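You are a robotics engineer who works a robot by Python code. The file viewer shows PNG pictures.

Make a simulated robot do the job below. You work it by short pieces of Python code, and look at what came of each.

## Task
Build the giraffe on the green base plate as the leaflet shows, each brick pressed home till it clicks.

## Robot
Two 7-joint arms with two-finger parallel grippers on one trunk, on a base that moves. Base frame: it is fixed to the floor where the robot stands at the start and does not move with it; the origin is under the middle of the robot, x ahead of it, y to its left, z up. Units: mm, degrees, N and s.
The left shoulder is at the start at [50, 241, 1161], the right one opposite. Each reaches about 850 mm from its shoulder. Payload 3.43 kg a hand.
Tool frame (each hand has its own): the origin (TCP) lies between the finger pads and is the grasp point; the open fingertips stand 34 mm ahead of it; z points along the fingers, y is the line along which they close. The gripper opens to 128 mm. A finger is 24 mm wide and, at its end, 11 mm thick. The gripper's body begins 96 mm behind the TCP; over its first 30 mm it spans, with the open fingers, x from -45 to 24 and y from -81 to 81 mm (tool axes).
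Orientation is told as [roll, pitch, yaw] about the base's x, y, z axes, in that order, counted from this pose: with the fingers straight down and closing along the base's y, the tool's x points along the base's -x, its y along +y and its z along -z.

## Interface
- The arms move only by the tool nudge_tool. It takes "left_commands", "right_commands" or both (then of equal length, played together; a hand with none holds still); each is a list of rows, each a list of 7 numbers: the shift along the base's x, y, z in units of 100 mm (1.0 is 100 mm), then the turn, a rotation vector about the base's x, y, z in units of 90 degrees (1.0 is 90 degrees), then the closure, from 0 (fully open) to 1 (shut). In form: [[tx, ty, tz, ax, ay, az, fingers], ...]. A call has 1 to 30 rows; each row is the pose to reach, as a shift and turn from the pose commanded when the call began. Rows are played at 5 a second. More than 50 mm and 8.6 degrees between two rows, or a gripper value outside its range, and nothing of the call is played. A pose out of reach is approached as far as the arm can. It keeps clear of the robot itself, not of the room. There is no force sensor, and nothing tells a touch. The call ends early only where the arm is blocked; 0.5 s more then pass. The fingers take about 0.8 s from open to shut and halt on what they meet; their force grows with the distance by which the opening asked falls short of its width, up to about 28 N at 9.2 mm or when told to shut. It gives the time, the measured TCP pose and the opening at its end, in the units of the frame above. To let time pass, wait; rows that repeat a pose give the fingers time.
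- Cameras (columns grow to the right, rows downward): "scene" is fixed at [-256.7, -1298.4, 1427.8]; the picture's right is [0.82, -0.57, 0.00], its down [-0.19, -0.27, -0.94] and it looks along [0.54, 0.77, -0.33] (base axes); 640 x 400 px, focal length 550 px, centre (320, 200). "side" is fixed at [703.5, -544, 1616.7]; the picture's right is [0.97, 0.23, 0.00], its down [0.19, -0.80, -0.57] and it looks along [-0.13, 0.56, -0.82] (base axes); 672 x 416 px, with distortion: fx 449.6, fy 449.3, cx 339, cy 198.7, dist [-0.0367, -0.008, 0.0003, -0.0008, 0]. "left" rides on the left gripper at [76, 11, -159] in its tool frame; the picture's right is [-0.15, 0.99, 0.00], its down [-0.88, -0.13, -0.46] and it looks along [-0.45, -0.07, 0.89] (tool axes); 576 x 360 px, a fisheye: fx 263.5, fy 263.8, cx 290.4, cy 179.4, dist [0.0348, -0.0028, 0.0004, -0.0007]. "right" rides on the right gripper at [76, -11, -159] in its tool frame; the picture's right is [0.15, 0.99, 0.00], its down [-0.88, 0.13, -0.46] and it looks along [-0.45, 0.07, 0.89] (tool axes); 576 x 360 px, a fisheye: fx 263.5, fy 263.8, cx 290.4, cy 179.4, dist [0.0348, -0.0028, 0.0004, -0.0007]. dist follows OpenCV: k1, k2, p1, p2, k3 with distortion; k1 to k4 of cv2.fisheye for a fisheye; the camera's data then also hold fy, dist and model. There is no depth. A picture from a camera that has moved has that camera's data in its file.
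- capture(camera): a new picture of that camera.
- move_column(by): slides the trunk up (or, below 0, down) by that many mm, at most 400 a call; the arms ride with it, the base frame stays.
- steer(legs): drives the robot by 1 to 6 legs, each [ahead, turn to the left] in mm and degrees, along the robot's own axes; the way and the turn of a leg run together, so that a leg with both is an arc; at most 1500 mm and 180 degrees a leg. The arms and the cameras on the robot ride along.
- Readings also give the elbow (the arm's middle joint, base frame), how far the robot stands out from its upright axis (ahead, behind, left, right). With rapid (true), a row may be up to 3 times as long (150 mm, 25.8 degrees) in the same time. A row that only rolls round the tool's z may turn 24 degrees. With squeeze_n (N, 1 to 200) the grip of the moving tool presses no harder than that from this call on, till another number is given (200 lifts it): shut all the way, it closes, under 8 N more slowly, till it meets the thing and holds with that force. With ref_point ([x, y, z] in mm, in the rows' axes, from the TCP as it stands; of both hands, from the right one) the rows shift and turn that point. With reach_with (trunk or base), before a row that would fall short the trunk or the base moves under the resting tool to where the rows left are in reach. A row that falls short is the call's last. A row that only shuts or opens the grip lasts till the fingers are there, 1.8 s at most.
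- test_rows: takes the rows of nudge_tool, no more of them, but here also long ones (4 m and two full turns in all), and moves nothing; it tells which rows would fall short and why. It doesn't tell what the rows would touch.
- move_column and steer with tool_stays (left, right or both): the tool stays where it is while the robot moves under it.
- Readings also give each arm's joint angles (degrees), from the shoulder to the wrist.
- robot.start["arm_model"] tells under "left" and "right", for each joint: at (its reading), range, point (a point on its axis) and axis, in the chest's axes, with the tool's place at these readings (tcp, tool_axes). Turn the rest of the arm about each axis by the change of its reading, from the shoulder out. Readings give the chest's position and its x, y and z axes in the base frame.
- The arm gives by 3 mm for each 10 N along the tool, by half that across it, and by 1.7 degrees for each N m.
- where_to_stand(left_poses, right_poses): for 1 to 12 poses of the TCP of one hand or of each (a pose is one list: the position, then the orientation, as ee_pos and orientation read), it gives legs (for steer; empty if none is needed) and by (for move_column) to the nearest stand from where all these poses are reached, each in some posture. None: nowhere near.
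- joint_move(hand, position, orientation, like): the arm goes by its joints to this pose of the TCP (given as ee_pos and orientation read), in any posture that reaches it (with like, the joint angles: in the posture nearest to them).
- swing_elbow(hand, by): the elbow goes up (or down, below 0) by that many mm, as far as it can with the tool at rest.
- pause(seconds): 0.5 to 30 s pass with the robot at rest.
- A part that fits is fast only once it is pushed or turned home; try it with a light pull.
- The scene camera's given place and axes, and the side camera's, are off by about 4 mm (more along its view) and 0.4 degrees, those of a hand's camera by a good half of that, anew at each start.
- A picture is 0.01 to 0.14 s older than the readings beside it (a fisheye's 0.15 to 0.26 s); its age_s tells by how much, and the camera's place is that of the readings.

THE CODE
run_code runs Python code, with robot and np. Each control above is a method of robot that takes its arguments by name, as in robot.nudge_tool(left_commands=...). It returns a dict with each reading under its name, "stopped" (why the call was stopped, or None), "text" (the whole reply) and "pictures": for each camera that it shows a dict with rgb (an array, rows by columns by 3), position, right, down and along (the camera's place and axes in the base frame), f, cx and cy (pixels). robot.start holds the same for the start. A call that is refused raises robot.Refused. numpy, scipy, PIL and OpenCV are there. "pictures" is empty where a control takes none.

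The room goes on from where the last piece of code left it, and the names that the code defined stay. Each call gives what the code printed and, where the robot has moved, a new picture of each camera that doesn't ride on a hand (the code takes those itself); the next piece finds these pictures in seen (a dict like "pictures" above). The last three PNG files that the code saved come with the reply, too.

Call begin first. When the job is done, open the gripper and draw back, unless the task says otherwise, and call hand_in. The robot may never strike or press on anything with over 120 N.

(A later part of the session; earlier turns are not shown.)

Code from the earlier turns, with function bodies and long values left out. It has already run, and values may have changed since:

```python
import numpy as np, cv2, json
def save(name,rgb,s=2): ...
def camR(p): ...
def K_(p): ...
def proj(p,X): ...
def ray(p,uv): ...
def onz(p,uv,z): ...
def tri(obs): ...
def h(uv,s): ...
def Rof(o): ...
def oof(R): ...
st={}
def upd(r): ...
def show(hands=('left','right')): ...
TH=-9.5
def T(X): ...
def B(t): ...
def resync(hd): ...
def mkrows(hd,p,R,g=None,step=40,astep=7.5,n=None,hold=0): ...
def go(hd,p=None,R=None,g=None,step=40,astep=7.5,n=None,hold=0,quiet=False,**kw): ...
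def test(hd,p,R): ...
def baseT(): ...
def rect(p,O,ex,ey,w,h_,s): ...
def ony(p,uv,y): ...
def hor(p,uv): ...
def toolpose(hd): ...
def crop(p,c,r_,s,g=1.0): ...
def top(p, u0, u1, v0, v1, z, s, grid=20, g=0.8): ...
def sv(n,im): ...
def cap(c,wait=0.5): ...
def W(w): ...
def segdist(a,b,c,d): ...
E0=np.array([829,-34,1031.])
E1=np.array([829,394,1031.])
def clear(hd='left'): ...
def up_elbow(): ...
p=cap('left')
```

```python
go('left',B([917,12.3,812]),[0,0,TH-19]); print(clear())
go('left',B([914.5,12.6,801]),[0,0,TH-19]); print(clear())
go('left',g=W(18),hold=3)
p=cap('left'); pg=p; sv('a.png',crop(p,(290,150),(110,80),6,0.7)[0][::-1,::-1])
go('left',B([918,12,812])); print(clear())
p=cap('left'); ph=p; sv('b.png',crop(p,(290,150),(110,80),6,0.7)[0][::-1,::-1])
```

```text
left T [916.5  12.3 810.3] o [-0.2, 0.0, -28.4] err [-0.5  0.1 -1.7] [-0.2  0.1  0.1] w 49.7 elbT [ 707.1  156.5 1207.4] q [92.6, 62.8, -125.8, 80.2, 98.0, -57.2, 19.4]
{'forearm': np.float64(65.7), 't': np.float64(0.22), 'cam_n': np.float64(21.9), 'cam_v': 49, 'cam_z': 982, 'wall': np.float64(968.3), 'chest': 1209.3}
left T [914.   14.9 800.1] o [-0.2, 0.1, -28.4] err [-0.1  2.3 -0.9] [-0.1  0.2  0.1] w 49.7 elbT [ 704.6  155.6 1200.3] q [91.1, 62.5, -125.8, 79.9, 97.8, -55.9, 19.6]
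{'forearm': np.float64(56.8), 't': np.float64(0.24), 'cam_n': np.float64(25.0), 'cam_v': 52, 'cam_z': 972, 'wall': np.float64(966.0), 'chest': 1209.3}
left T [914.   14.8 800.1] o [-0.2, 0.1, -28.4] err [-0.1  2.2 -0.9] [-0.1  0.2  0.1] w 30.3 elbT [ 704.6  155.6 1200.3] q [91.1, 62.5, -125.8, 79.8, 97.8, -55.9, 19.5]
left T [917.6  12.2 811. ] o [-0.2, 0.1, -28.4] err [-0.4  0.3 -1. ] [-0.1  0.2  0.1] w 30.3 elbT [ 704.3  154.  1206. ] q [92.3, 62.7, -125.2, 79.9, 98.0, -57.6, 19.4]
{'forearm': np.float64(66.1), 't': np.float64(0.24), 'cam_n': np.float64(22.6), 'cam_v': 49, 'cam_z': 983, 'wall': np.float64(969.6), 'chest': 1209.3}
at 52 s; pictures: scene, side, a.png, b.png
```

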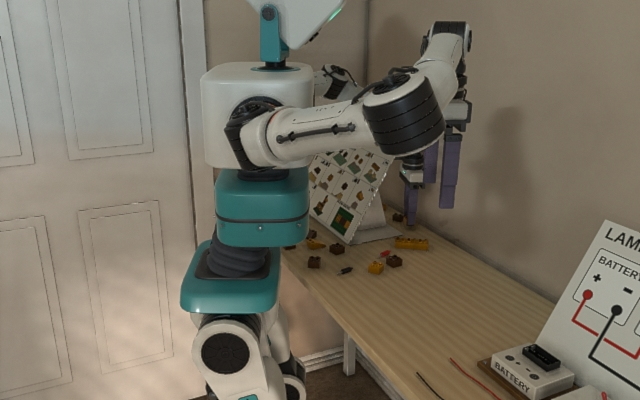

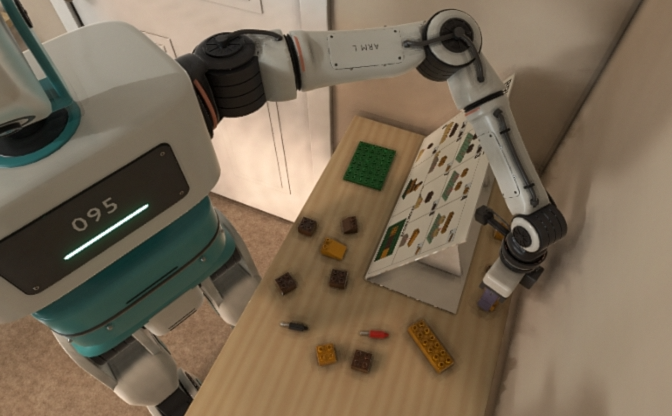

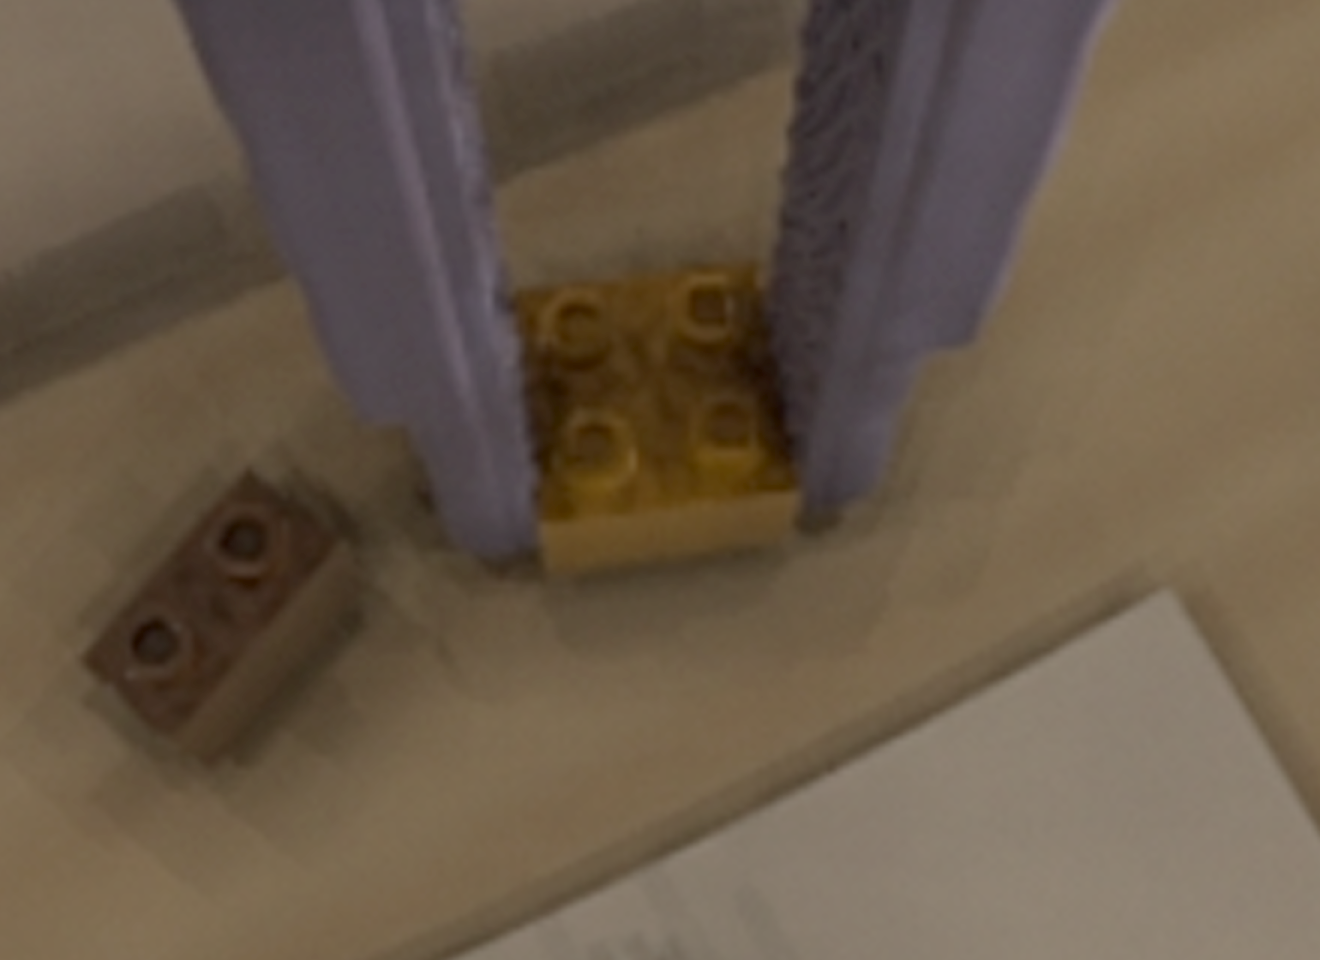

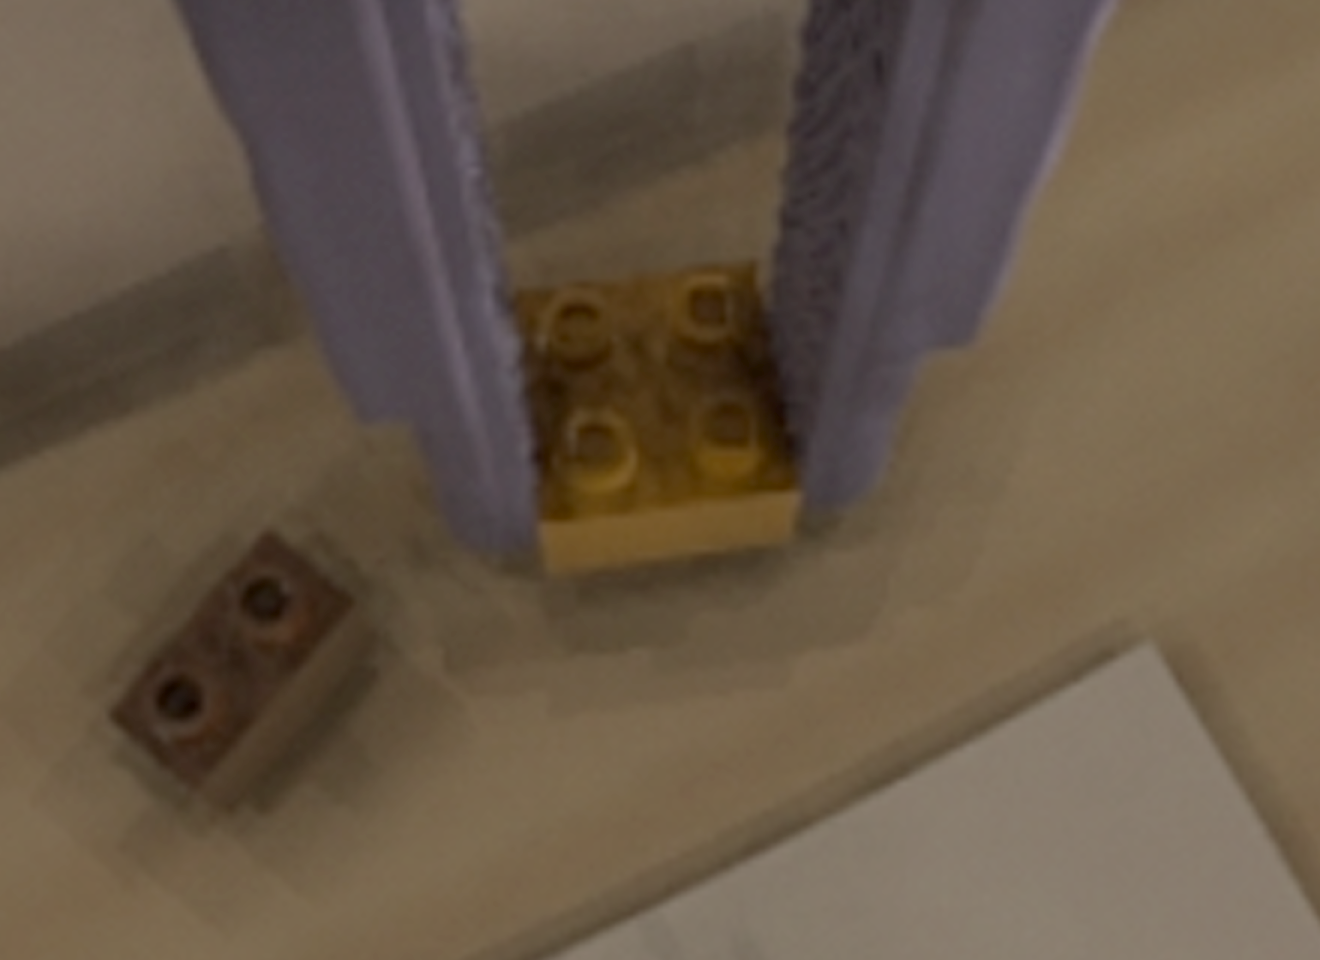

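```python
go('left',B([920,-45,816]),[0,0,TH-10],step=20); print(clear())
go('left',B([921,-100,820]),[0,0,TH-5],step=20); print(clear())
go('left',B([905,-130,870]),[0,0,TH]); print(clear())
go('left',B([850,-250,870]),[0,0,TH])
go('left',B([725,-285,850]),[0,0,TH])
p=cap('left'); save('l.png',p['rgb'][::-1,::-1].copy(),2)
```

```text
left T [919.  -43.1 815.1] o [-0.2, 0.0, -19.8] err [-0.7  2.  -0.9] [-0.2  0.1 -0.3] w 30.3 elbT [ 726.3  130.4 1206.2] q [91.8, 56.4, -123.5, 80.6, 97.0, -58.7, 35.5]
{'forearm': np.float64(72.2), 't': np.float64(0.24), 'cam_n': np.float64(17.6), 'cam_v': -17, 'cam_z': 987, 'wall': np.float64(968.8), 'chest': 1209.3}
left T [921.  -99.  819.7] o [0.0, 0.0, -14.8] err [ 0.1  1.  -0.3] [ 0.   0.  -0.3] w 30.3 elbT [ 743.5   90.4 1203.6] q [90.7, 49.2, -121.3, 78.6, 97.3, -60.1, 45.8]
{'forearm': np.float64(79.4), 't': np.float64(0.29), 'cam_n': np.float64(15.2), 'cam_v': -81, 'cam_z': 992, 'wall': np.float64(969.1), 'chest': 1209.3}
left T [ 905.3 -126.6  870.1] o [-0.1, -0.1, -9.5] err [0.9 3.3 0.1] [-0.1 -0.1 -0. ] w 30.3 elbT [ 742.2   94.  1229.6] q [96.2, 49.5, -120.1, 85.7, 96.4, -64.9, 57.5]
{'forearm': np.float64(117.7), 't': np.float64(0.25), 'cam_n': np.float64(-24.9), 'cam_v': -115, 'cam_z': 1042, 'wall': np.float64(951.1), 'chest': 1216.8}
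left T [ 851.2 -249.9  867.5] o [0.0, -0.1, -9.5] err [ 1.2 -0.1 -2.5] [-0.  -0.1  0. ] w 30.3 elbT [ 764.8    8.4 1228.6] q [95.4, 33.3, -118.5, 87.4, 96.1, -64.8, 75.4]
left T [ 725.6 -284.7  848.4] o [-0.1, -0.1, -9.5] err [ 0.7  0.2 -1.6] [-0.1 -0.1 -0. ] w 30.3 elbT [ 765.1  -22.3 1228.8] q [95.1, 27.3, -120.3, 106.6, 86.1, -61.8, 103.0]
at 58 s; pictures: scene, side, l.png
```

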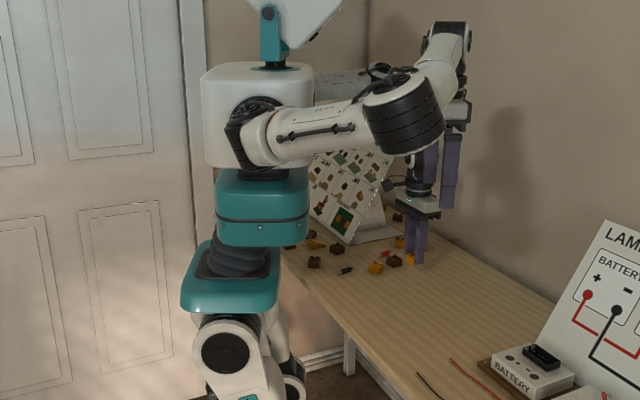

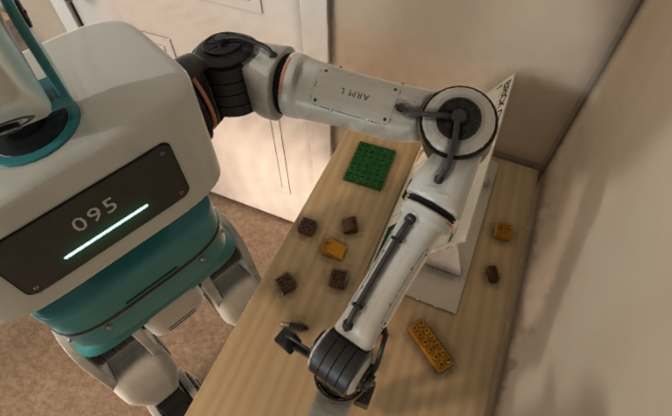

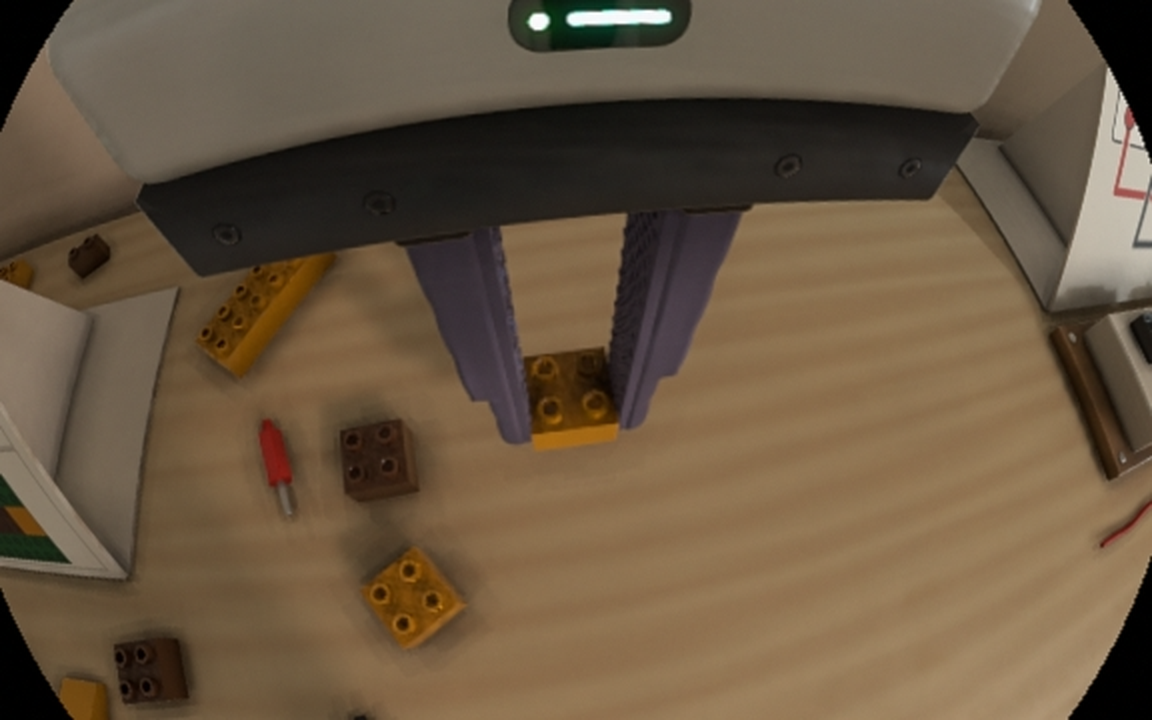

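```python
def setdown(u,v,z=800.,yaw=0,w=48):
    go('left',B([u,v,z+35]),[0,0,TH+yaw],quiet=True)
    go('left',B([u,v,z+6]),quiet=True,step=15)
    go('left',B([u,v,z]),hold=1)
    go('left',g=W(w),hold=2,quiet=True)
    go('left',B([u,v,z+65]),quiet=True)
def enter():
    go('left',B([850,-230,870]),[0,0,TH],quiet=True)
    go('left',B([910,-110,850]),[0,0,TH],quiet=True); print(clear())
    go('left',B([923,-85,824]),[0,0,TH],step=20); print(clear())
    up_elbow()
setdown(715,-285)
enter()
go('left',B([922,-10,823]),[0,0,TH+5],g=W(50),step=20); print(clear())
up_elbow()
go('left',B([919,76,823]),[0,0,TH+15],step=20); print(clear())
p=cap('left'); save('l.png',p['rgb'][::-1,::-1].copy(),2)
sv('a.png',top(p,870,970,-40,220,784,5))
sv('b.png',crop(cap('side',0),(490,220),(90,110),5)[0])
```

```text
left T [ 715.  -284.8  800.7] o [-0.1, -0.1, -9.6] err [0.  0.2 0.7] [-0.1 -0.1 -0.1] w 30.3 elbT [ 765.2  -34.7 1197.2] q [89.0, 25.2, -122.5, 104.1, 80.0, -58.4, 105.8]
{'forearm': np.float64(97.1), 't': np.float64(0.25), 'cam_n': np.float64(-8.8), 'cam_v': -99, 'cam_z': 1020, 'wall': np.float64(957.1), 'chest': 1222.3}
left T [923.4 -85.7 822.3] o [-0.1, 0.0, -9.6] err [ 0.3 -0.7 -1.7] [-0.1  0.  -0.1] w 48.7 elbT [ 739.9  103.4 1203.7] q [87.1, 51.4, -117.0, 77.8, 94.8, -61.0, 49.4]
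{'forearm': np.float64(80.1), 't': np.float64(0.25), 'cam_n': np.float64(14.9), 'cam_v': -74, 'cam_z': 994, 'wall': np.float64(969.4), 'chest': 1222.3}
elbow [ 747.4   70.4 1247.5] {'forearm': np.float64(90.1), 't': np.float64(0.22), 'cam_n': np.float64(14.7), 'cam_v': -74, 'cam_z': 994, 'wall': np.float64(969.4), 'chest': 1218.5}
left T [921.8  -9.1 822.4] o [-0.2, 0.0, -4.4] err [-0.   0.9 -0.6] [-0.2  0.   0.1] w 50.9 elbT [ 719.4  137.9 1227.1] q [95.4, 58.2, -130.8, 79.1, 101.4, -55.2, 45.1]
{'forearm': np.float64(80.4), 't': np.float64(0.2), 'cam_n': np.float64(12.8), 'cam_v': -5, 'cam_z': 994, 'wall': np.float64(969.9), 'chest': 1222.6}
elbow [ 730.1  114.3 1252.4] {'forearm': np.float64(85.5), 't': np.float64(0.17), 'cam_n': np.float64(12.6), 'cam_v': -5, 'cam_z': 995, 'wall': np.float64(969.9), 'chest': 1219.6}
left T [919.5  75.3 822.6] o [0.1, -0.1, 5.4] err [ 0.4 -0.8 -0.4] [ 0.1 -0.1 -0.1] w 50.9 elbT [ 685.3  182.4 1219. ] q [96.0, 68.3, -130.2, 77.3, 101.0, -56.9, 43.7]
{'forearm': np.float64(73.8), 't': np.float64(0.2), 'cam_n': np.float64(11.0), 'cam_v': 65, 'cam_z': 994, 'wall': np.float64(970.2), 'chest': 1217.5}
at 71 s; pictures: scene, side, l.png, a.png, b.png
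```

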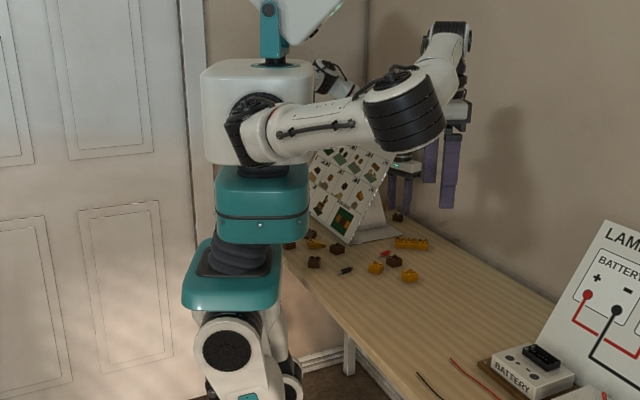

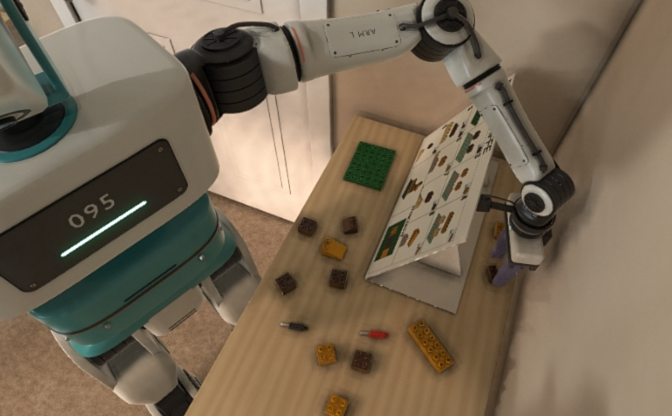

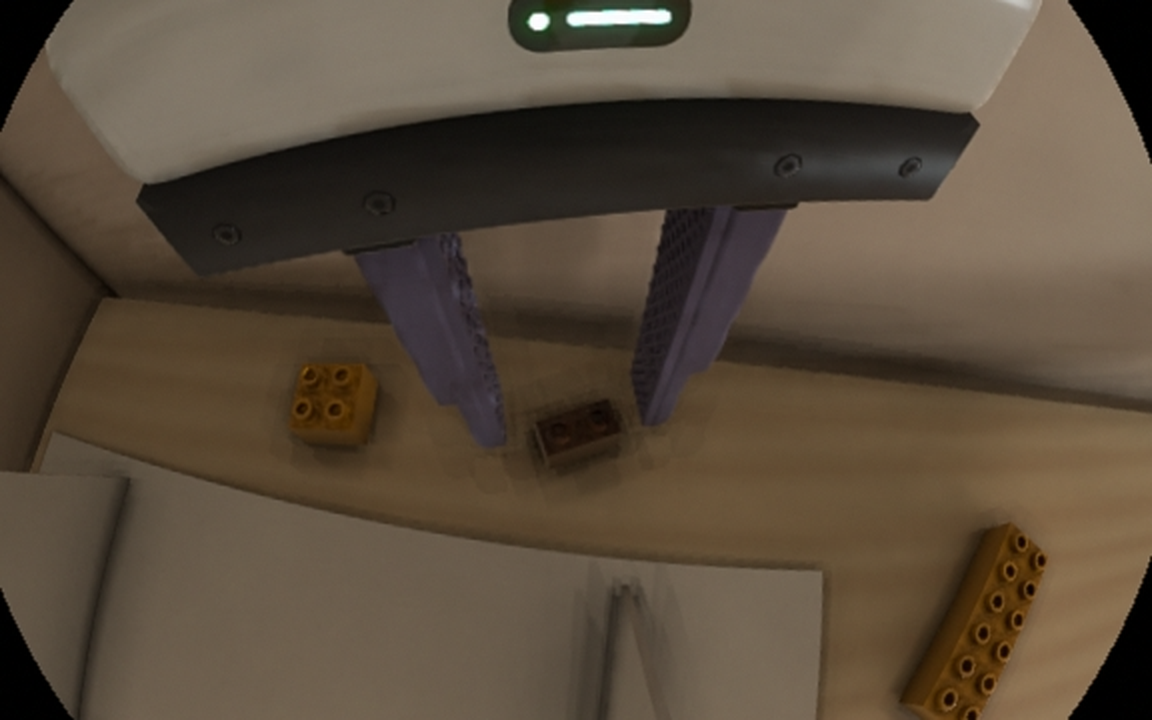

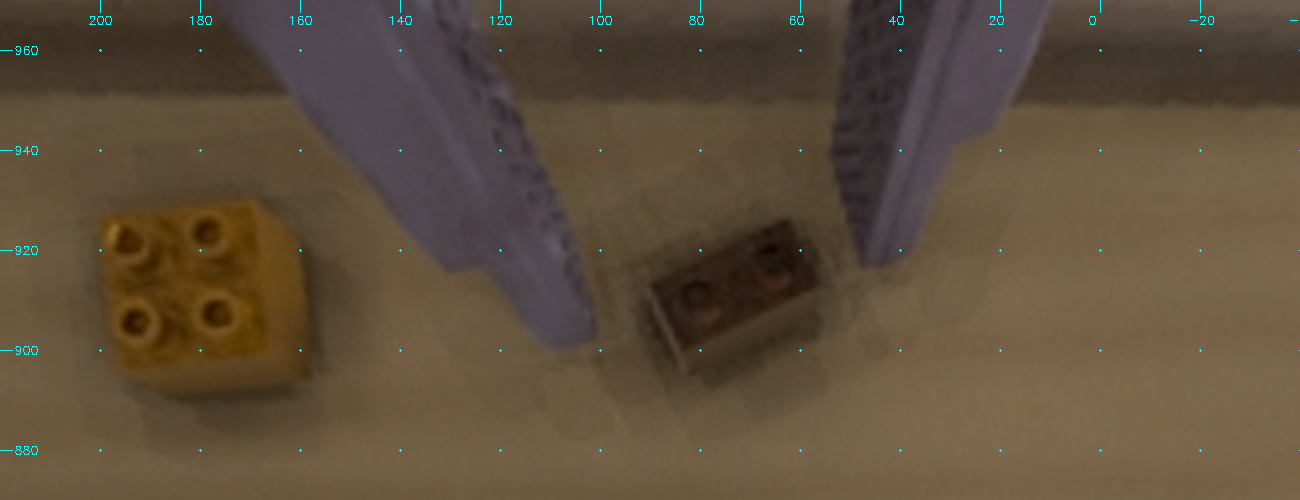

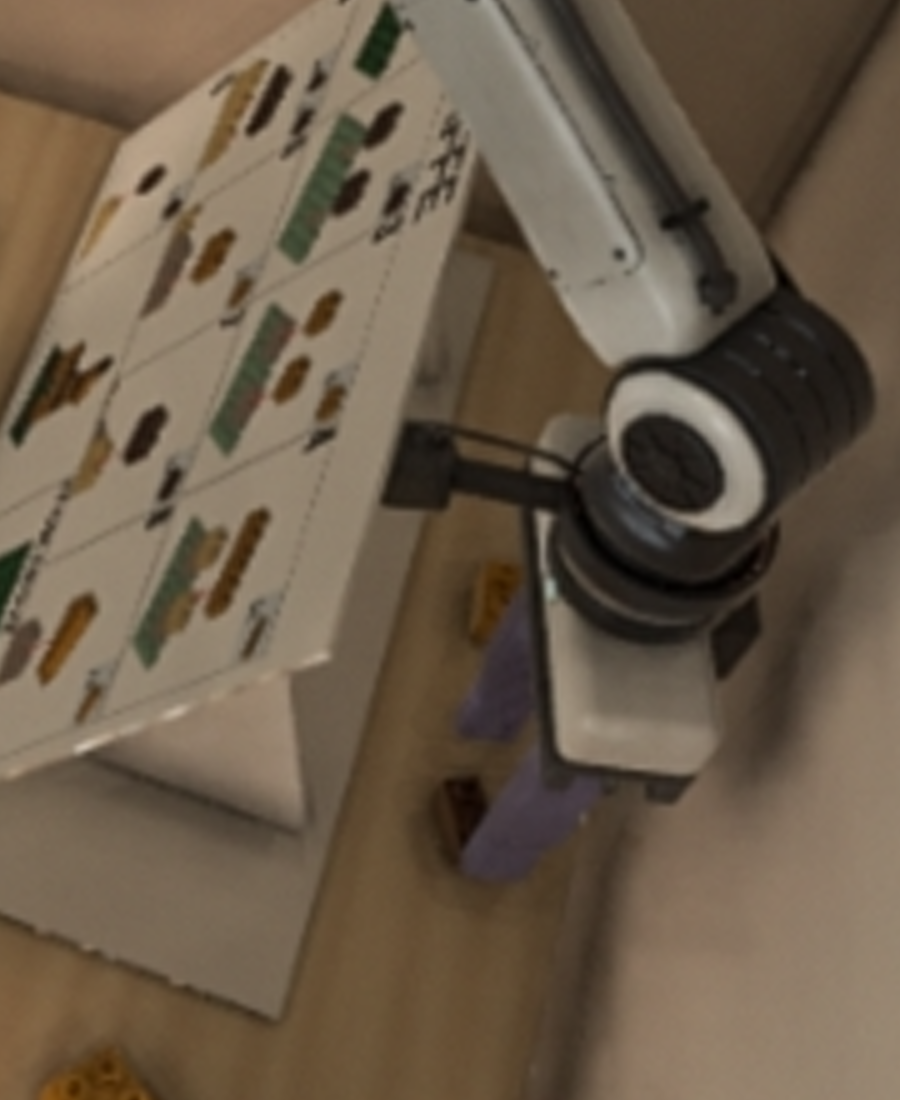

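```python
up_elbow()
go('left',B([917,73.5,812]),[0,0,TH+22]); print(clear())
go('left',B([915,73.3,801]),[0,0,TH+25]); print(clear())
go('left',g=W(18),hold=3)
go('left',B([918,72,812])); print(clear())
p=cap('left'); sv('b.png',crop(p,(290,150),(110,80),5,0.7)[0][::-1,::-1])
assert 27<st['left_grip_width']<36
go('left',B([920,0,816]),[0,0,TH+12],step=20); print(clear())
go('left',B([921,-90,820]),[0,0,TH],step=20); print(clear())
go('left',B([905,-130,870]),[0,0,TH],quiet=True)
go('left',B([850,-250,870]),[0,0,TH],quiet=True)
go('left',B([590,-285,850]),[0,0,TH-20])
p=cap('left'); save('l.png',p['rgb'][::-1,::-1].copy(),2)
```

```text
elbow [ 694.1  175.6 1229.9] {'forearm': np.float64(76.1), 't': np.float64(0.19), 'cam_n': np.float64(9.3), 'cam_v': 66, 'cam_z': 995, 'wall': np.float64(968.5), 'chest': 1220.5}
left T [917.   74.3 810.3] o [0.0, 0.1, 12.2] err [ 0.1  0.8 -1.7] [-0.   0.1 -0.3] w 50.9 elbT [ 699.1  170.4 1227.4] q [99.3, 65.2, -139.1, 76.7, 105.8, -51.9, 49.9]
{'forearm': np.float64(68.2), 't': np.float64(0.2), 'cam_n': np.float64(16.9), 'cam_v': 55, 'cam_z': 982, 'wall': np.float64(969.3), 'chest': 1220.5}
left T [915.8  74.6 799.4] o [0.0, -0.1, 15.3] err [ 1.   1.1 -1.6] [ 0.  -0.1 -0.2] w 50.9 elbT [ 693.8  169.  1219.1] q [98.4, 65.4, -138.6, 76.8, 105.4, -51.4, 53.1]
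{'forearm': np.float64(58.5), 't': np.float64(0.22), 'cam_n': np.float64(21.9), 'cam_v': 51, 'cam_z': 971, 'wall': np.float64(967.8), 'chest': 1214.2}
left T [914.5  75.2 799.2] o [0.0, -0.1, 15.3] err [-0.1  1.9 -1.8] [ 0.  -0.1 -0.2] w 30.6 elbT [ 693.8  169.  1219.1] q [98.2, 65.4, -138.6, 76.8, 105.4, -51.3, 53.1]
left T [918.3  73.9 811.7] o [0.0, -0.1, 15.3] err [ 0.6  1.8 -0.3] [ 0.  -0.1 -0.2] w 30.6 elbT [ 693.3  172.1 1222.6] q [99.8, 65.9, -138.1, 77.2, 104.9, -53.2, 53.2]
{'forearm': np.float64(67.8), 't': np.float64(0.2), 'cam_n': np.float64(17.9), 'cam_v': 50, 'cam_z': 984, 'wall': np.float64(970.4), 'chest': 1214.2}
left T [919.7   0.3 816.9] o [-0.3, -0.2, 2.7] err [-0.3  0.3  0.9] [-0.3 -0.2  0.2] w 30.6 elbT [ 711.   152.8 1205.8] q [93.3, 61.9, -124.9, 80.8, 97.5, -58.5, 52.2]
{'forearm': np.float64(70.8), 't': np.float64(0.24), 'cam_n': np.float64(13.3), 'cam_v': -5, 'cam_z': 989, 'wall': np.float64(969.5), 'chest': 1206.7}
left T [920.  -89.6 819.3] o [-0.4, 0.2, -9.2] err [-0.9  0.6 -0.7] [-0.4  0.3  0.3] w 30.6 elbT [ 735.1  102.3 1194.4] q [91.4, 51.7, -120.2, 80.1, 96.8, -61.4, 50.4]
{'forearm': np.float64(74.6), 't': np.float64(0.27), 'cam_n': np.float64(13.7), 'cam_v': -78, 'cam_z': 991, 'wall': np.float64(966.7), 'chest': 1201.0}
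left T [ 589.2 -283.   847.9] o [-0.2, 0.3, -29.5] err [-0.5  2.1 -2.1] [-0.   0.4  0. ] w 30.6 elbT [ 759.9  -74.3 1219.2] q [96.4, 17.9, -119.8, 126.3, 77.9, -63.8, 113.4]
at 83 s; pictures: scene, side, b.png, l.png
```

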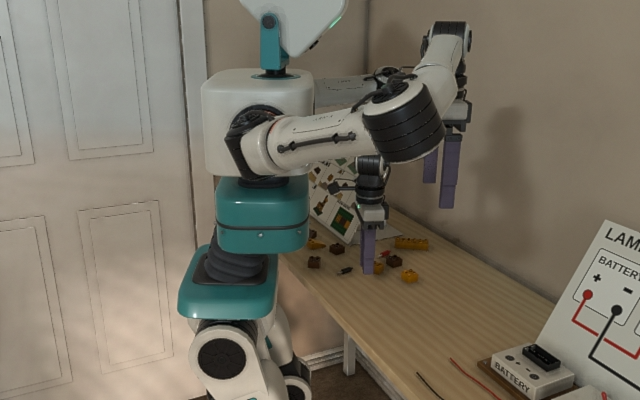

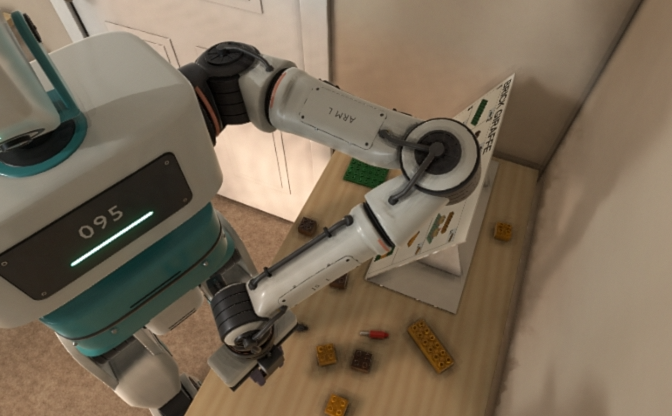

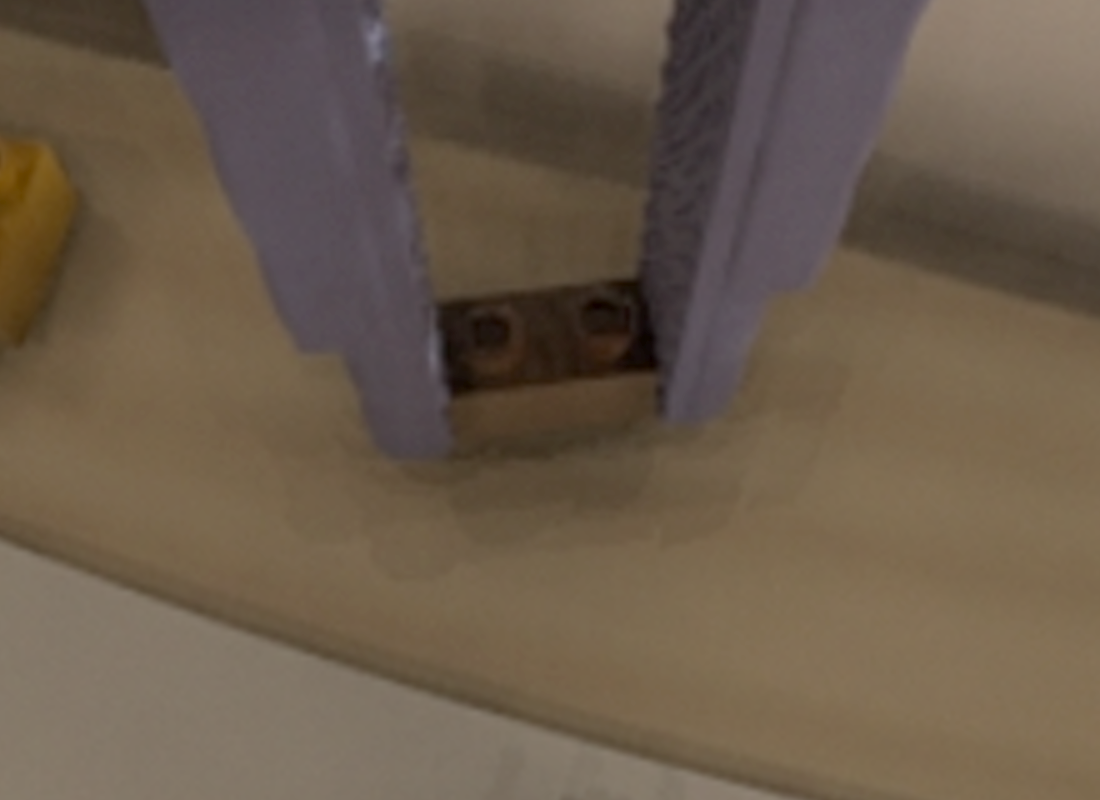

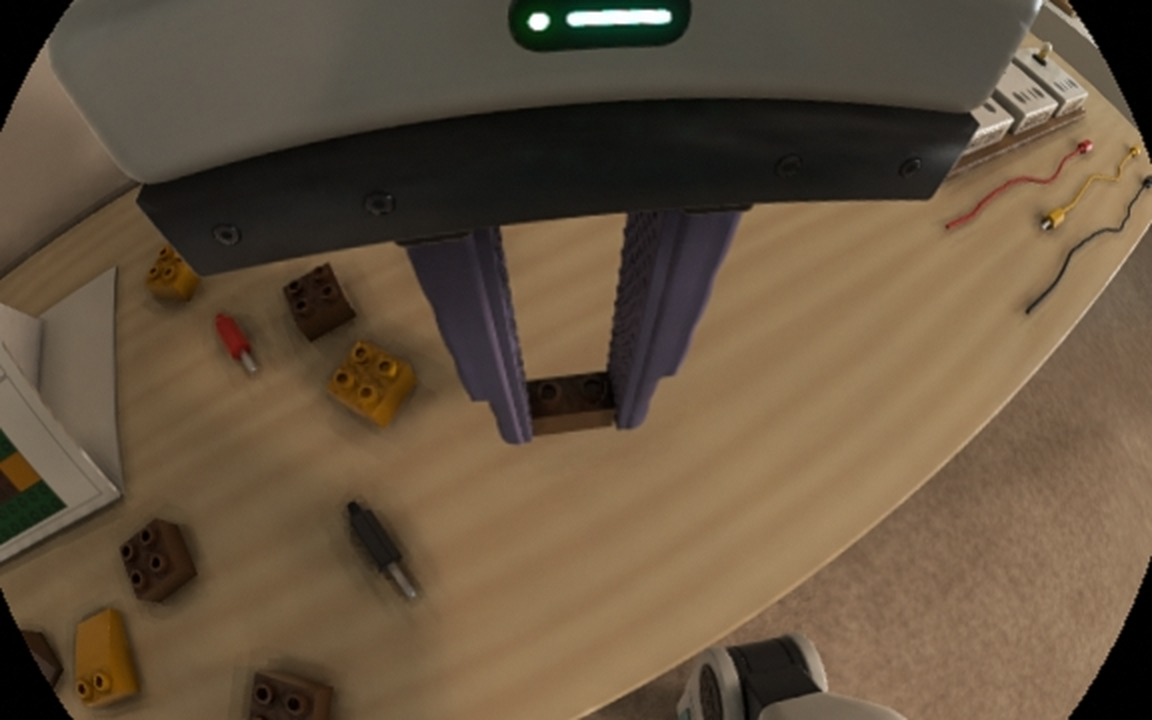

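```python
setdown(590,-285,799.8,-20)
print(st['chest position'],st['trunk travel left (down, up)'])
r=upd(robot.move_column(by=min(25,st['trunk travel left (down, up)'][1]-1))); resync('left'); resync('right'); print(st['chest position'])
enter()
go('left',B([922,0,823]),[0,0,TH],g=W(50),step=25); print(clear())
up_elbow()
go('left',B([922,90,823]),[0,0,TH+3],step=25); print(clear())
up_elbow()
go('left',B([922,140,823]),[0,0,TH+5],step=25); print(clear())
up_elbow()
go('left',B([921,185,823]),[0,0,TH+7],step=25); print(clear())
p=cap('left'); 
sv('a.png',top(p,870,970,100,280,784,5))
sv('b.png',crop(cap('side',0),(500,190),(90,110),5)[0])
```

```text
left T [ 589.1 -282.6  799.3] o [-0.2, 0.3, -29.5] err [-0.5  2.5 -0.5] [-0.   0.4  0. ] w 30.6 elbT [ 759.3  -81.6 1182.2] q [89.8, 16.3, -123.9, 121.7, 70.4, -61.5, 114.3]
[269.8, -273.5, 1196.0] [-366.0, 35.0]
[269.4, -274.2, 1218.6]
{'forearm': np.float64(99.4), 't': np.float64(0.24), 'cam_n': np.float64(-11.9), 'cam_v': -99, 'cam_z': 1021, 'wall': np.float64(954.1), 'chest': 1221.2}
left T [921.1 -84.3 823.8] o [0.0, -0.3, -9.9] err [-1.8  1.  -0.2] [-0.1 -0.3 -0.4] w 47.4 elbT [ 737.8  102.7 1207.5] q [88.9, 51.3, -119.4, 78.8, 95.5, -60.1, 49.8]
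{'forearm': np.float64(79.9), 't': np.float64(0.24), 'cam_n': np.float64(11.5), 'cam_v': -73, 'cam_z': 995, 'wall': np.float64(966.7), 'chest': 1221.2}
elbow [ 753.5   65.3 1254.3] {'forearm': np.float64(91.1), 't': np.float64(0.19), 'cam_n': np.float64(9.2), 'cam_v': -75, 'cam_z': 996, 'wall': np.float64(964.6), 'chest': 1223.3}
left T [920.9  -0.5 822. ] o [-0.1, -0.5, -9.7] err [-1.2 -0.3 -1. ] [-0.2 -0.5 -0.2] w 50.4 elbT [ 712.7  142.1 1226.1] q [96.3, 59.4, -131.7, 79.8, 101.0, -54.8, 39.4]
{'forearm': np.float64(77.7), 't': np.float64(0.2), 'cam_n': np.float64(11.9), 'cam_v': 11, 'cam_z': 993, 'wall': np.float64(966.2), 'chest': 1220.4}
elbow [ 721.3  130.1 1244.7] {'forearm': np.float64(81.1), 't': np.float64(0.17), 'cam_n': np.float64(11.4), 'cam_v': 11, 'cam_z': 993, 'wall': np.float64(965.7), 'chest': 1226.1}
left T [922.   88.9 822. ] o [0.0, -0.2, -6.8] err [-0.2 -1.1 -1. ] [-0.  -0.2 -0.3] w 50.4 elbT [ 681.5  185.  1217.6] q [93.1, 69.1, -127.6, 75.1, 101.2, -56.9, 28.9]
{'forearm': np.float64(73.6), 't': np.float64(0.22), 'cam_n': np.float64(13.0), 'cam_v': 96, 'cam_z': 994, 'wall': np.float64(968.8), 'chest': 1224.6}
elbow [ 699.6  166.2 1243. ] {'forearm': np.float64(80.0), 't': np.float64(0.19), 'cam_n': np.float64(13.0), 'cam_v': 96, 'cam_z': 994, 'wall': np.float64(968.9), 'chest': 1231.2}
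left T [922.  139.9 821.1] o [-0.1, -0.2, -4.8] err [-0.1 -0.1 -1.9] [-0.1 -0.2 -0.3] w 50.4 elbT [ 676.5  189.  1230.1] q [97.8, 70.4, -137.2, 69.9, 108.9, -53.9, 20.7]
{'forearm': np.float64(74.5), 't': np.float64(0.2), 'cam_n': np.float64(13.2), 'cam_v': 145, 'cam_z': 993, 'wall': np.float64(969.5), 'chest': 1226.7}
elbow [ 687.6  180.5 1241.2] {'forearm': np.float64(77.5), 't': np.float64(0.19), 'cam_n': np.float64(13.2), 'cam_v': 145, 'cam_z': 993, 'wall': np.float64(969.5), 'chest': 1232.3}
left T [919.9 184.6 823.5] o [-0.1, -0.3, -2.7] err [-1.2 -0.3  0.5] [-0.1 -0.3 -0.2] w 50.4 elbT [ 676.2  194.6 1229.5] q [99.6, 71.6, -142.3, 64.1, 115.5, -53.5, 13.2]
{'forearm': np.float64(74.8), 't': np.float64(0.19), 'cam_n': np.float64(9.9), 'cam_v': 186, 'cam_z': 995, 'wall': np.float64(968.0), 'chest': 1226.9}
at 104 s; pictures: scene, side, a.png, b.png
```

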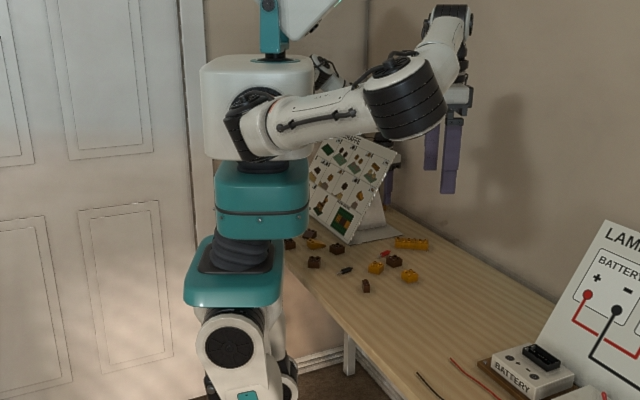

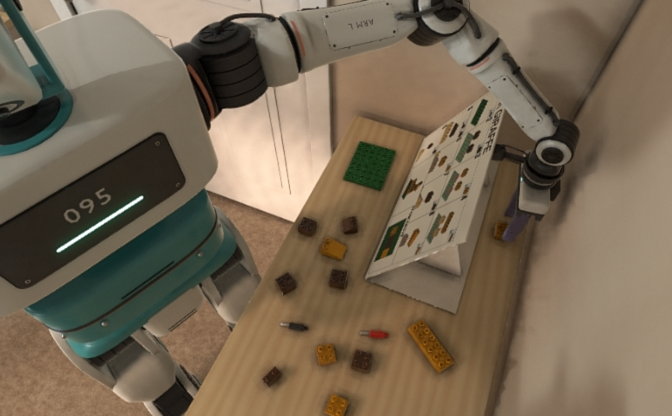

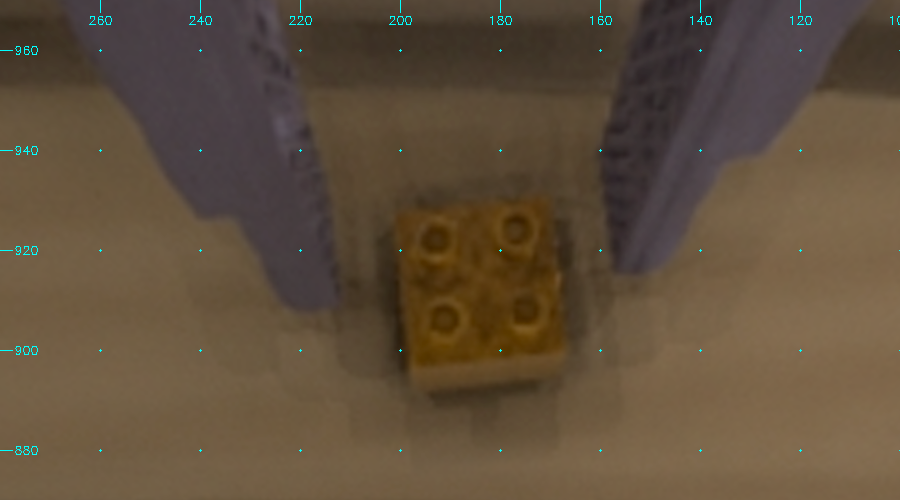

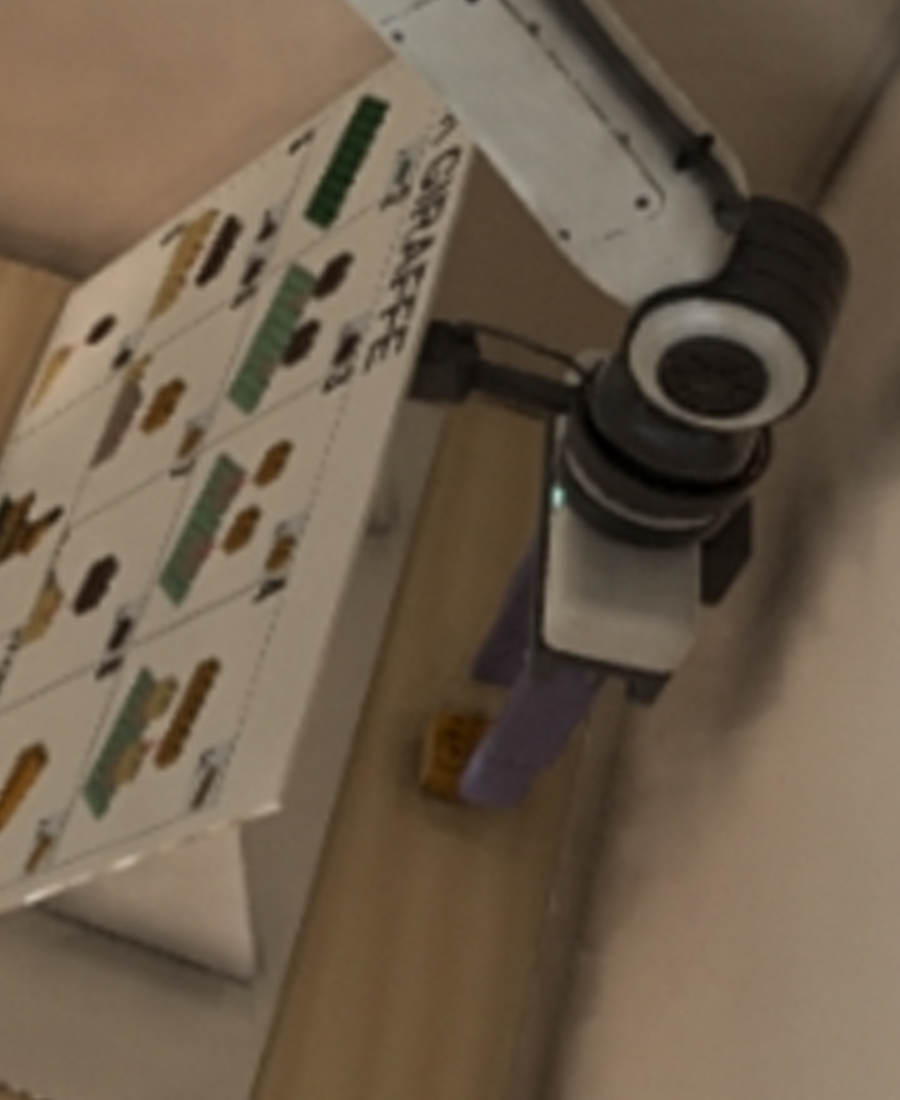

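```python
go('left',B([919,184,812]),[0,0,TH+6.5]); print(clear())
go('left',B([917,184,802]),[0,0,TH+6.5]); print(clear())
go('left',g=W(18),hold=3)
go('left',B([921,183,814])); print(clear())
assert 27<st['left_grip_width']<36
go('left',B([922,100,817]),[0,0,TH+3],step=25); print(clear())
go('left',B([922,0,818]),[0,0,TH],step=25); print(clear())
go('left',B([922,-90,820]),[0,0,TH],step=25); print(clear())
go('left',B([905,-130,870]),[0,0,TH],quiet=True)
go('left',B([850,-250,870]),[0,0,TH],quiet=True)
go('left',B([652,-310,850]),[0,0,TH])
p=cap('left'); save('l.png',p['rgb'][::-1,::-1].copy(),2)
```

```text
left T [919.7 184.9 812. ] o [-0.1, -0.4, -2.7] err [0.8 0.8 0. ] [-0.1 -0.4  0.3] w 50.4 elbT [ 670.  197. 1217.] q [95.7, 71.8, -138.5, 63.8, 114.2, -52.9, 13.7]
{'forearm': np.float64(64.2), 't': np.float64(0.22), 'cam_n': np.float64(15.3), 'cam_v': 187, 'cam_z': 983, 'wall': np.float64(967.6), 'chest': 1225.2}
left T [917.1 185.2 801.4] o [0.0, -0.3, -2.7] err [ 0.3  1.2 -0.6] [-0.  -0.3  0.3] w 50.4 elbT [ 675.8  193.2 1216.8] q [93.3, 71.2, -137.9, 63.0, 115.4, -51.5, 13.0]
{'forearm': np.float64(57.1), 't': np.float64(0.22), 'cam_n': np.float64(18.6), 'cam_v': 187, 'cam_z': 973, 'wall': np.float64(965.2), 'chest': 1225.4}
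left T [917.  185.2 801.5] o [0.0, -0.3, -3.1] err [ 0.2  1.2 -0.5] [-0.  -0.3 -0.1] w 30.4 elbT [ 675.2  193.4 1215.3] q [93.3, 71.2, -137.9, 63.0, 115.3, -51.6, 12.6]
left T [920.4 183.8 814.7] o [0.0, -0.3, -3.1] err [-0.5  0.9  0.7] [-0.  -0.3 -0.1] w 30.4 elbT [ 672.5  196.8 1217.7] q [97.5, 72.3, -138.6, 64.4, 113.2, -54.3, 13.7]
{'forearm': np.float64(66.9), 't': np.float64(0.22), 'cam_n': np.float64(14.8), 'cam_v': 186, 'cam_z': 986, 'wall': np.float64(968.4), 'chest': 1218.5}
left T [922.2  99.2 816.4] o [0.0, -0.5, -6.4] err [ 0.  -0.9 -0.6] [-0.1 -0.5  0.1] w 30.4 elbT [ 678.   191.4 1206.5] q [89.9, 70.8, -123.0, 74.6, 99.5, -57.9, 28.0]
{'forearm': np.float64(67.0), 't': np.float64(0.22), 'cam_n': np.float64(15.4), 'cam_v': 106, 'cam_z': 988, 'wall': np.float64(968.6), 'chest': 1218.7}
left T [922.9  -1.3 816.7] o [-0.2, -0.3, -9.3] err [ 0.6 -1.4 -1.3] [-0.2 -0.3  0.2] w 30.4 elbT [ 711.5  149.6 1205.1] q [88.8, 61.5, -120.2, 79.0, 96.0, -58.9, 39.9]
{'forearm': np.float64(71.9), 't': np.float64(0.24), 'cam_n': np.float64(16.6), 'cam_v': 10, 'cam_z': 988, 'wall': np.float64(968.5), 'chest': 1218.7}
left T [921.7 -91.7 820.8] o [-0.2, -0.3, -9.3] err [-0.6 -1.7  0.8] [-0.2 -0.3  0.2] w 30.4 elbT [ 738.7   96.  1204.1] q [88.7, 50.4, -119.5, 78.4, 95.7, -59.7, 50.7]
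{'forearm': np.float64(78.3), 't': np.float64(0.25), 'cam_n': np.float64(13.5), 'cam_v': -80, 'cam_z': 992, 'wall': np.float64(967.3), 'chest': 1219.3}
left T [ 652.9 -308.7  851.7] o [0.0, -0.2, -9.6] err [1.1 1.2 1.7] [-0.  -0.2 -0.1] w 30.4 elbT [ 761.7  -67.1 1223.6] q [94.3, 19.5, -119.2, 113.7, 82.0, -63.2, 119.0]
at 117 s; pictures: scene, side, l.png
```

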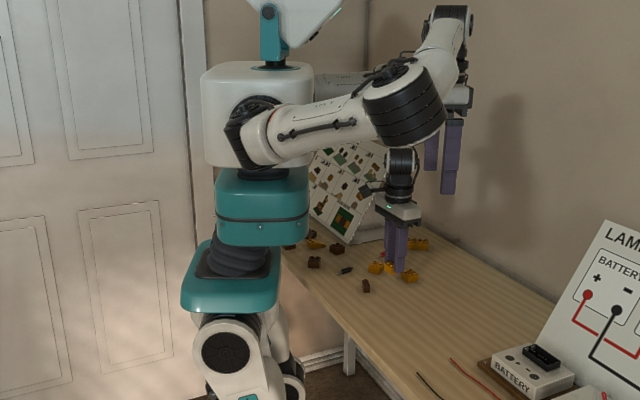

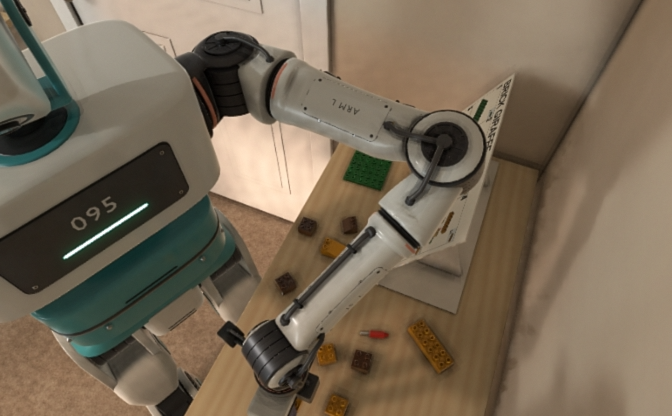

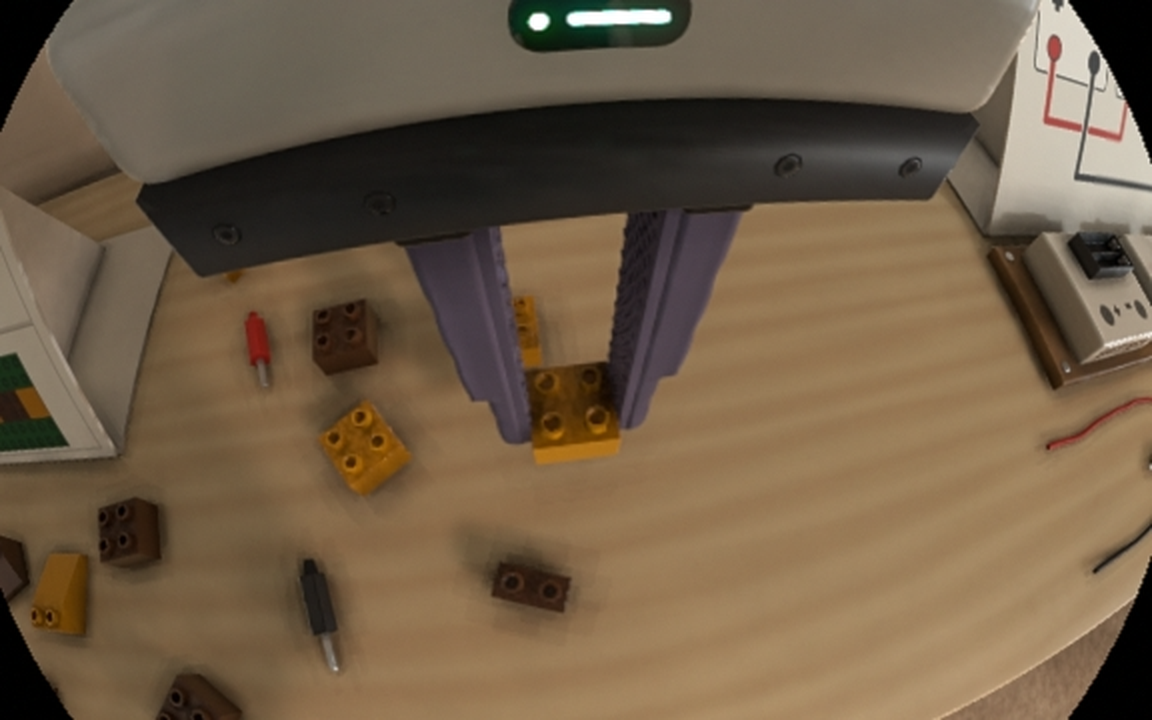

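```python
setdown(655,-305,801.3,0)
go('left',B([700,-250,1000]),[0,0,TH-24])
r=upd(robot.steer(legs=[[-30,0]])); print(r['stopped'],baseT())
resync('left'); resync('right')
hd_=baseT()[1]
# pull the left hand in before turning so that it stays in front of the leaflet
go('left',B([620,-240,1090]))
r=upd(robot.steer(legs=[[0,-hd_]])); print(r['stopped'],baseT())
r=upd(robot.steer(legs=[[-30,0]])); print(r['stopped'],baseT()); resync('left'); resync('right'); show()
print(T(st['left_ee_pos']),T(st['right_ee_pos']))
```

```text
left T [ 654.8 -303.9  803.3] o [0.1, -0.1, -9.6] err [0.  1.1 2. ] [ 0.1 -0.1 -0.1] w 30.4 elbT [ 762.2  -69.5 1192.9] q [88.1, 18.7, -122.3, 109.4, 75.9, -60.0, 118.9]
left T [ 699.9 -249.  1001.6] o [0.0, -0.4, -33.5] err [0.1 1.  1.6] [-0.2 -0.3  0. ] w 47.5 elbT [ 746.9   45.1 1303.3] q [110.8, 38.6, -108.9, 122.0, 100.5, -76.9, 79.4]
None (array([ 284.4, -214.2]), -23.9)
left T [ 621.7 -239.2 1087.8] o [0.2, -0.6, -33.5] err [ 1.8  0.5 -2.2] [ 0.  -0.1  0. ] w 47.5 elbT [ 703.4   49.9 1347.8] q [120.7, 36.4, -99.5, 125.7, 114.7, -83.7, 85.7]
None (array([ 284.5, -219.1]), -0.09999999999999964)
None (array([ 252. , -212.9]), -0.1999999999999993)
left [548.5, -193.2, 1087.9] [0.2, -0.4, -9.6] w 47.5 elb [556.0, 108.2, 1347.6] q [120.6, 36.6, -99.5, 125.8, 114.8, -83.7, 85.7]
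right [547.1, -507.5, 1154.5] [0.3, -0.2, -10.0] w 128.1 elb [384.5, -748.4, 1307.5] q [113.0, 48.9, -83.3, 114.5, -65.7, 104.6, -109.7]
base [213.4, -251.6, -9.7] out [414.0, 280.0, 472.0, 523.0] chest [215.7, -252.3, 1218.9] stopped None t 127.3
[ 572.9 -100.  1087.9] [ 623.4 -410.2 1154.5]
at 127 s; pictures: scene, side
```

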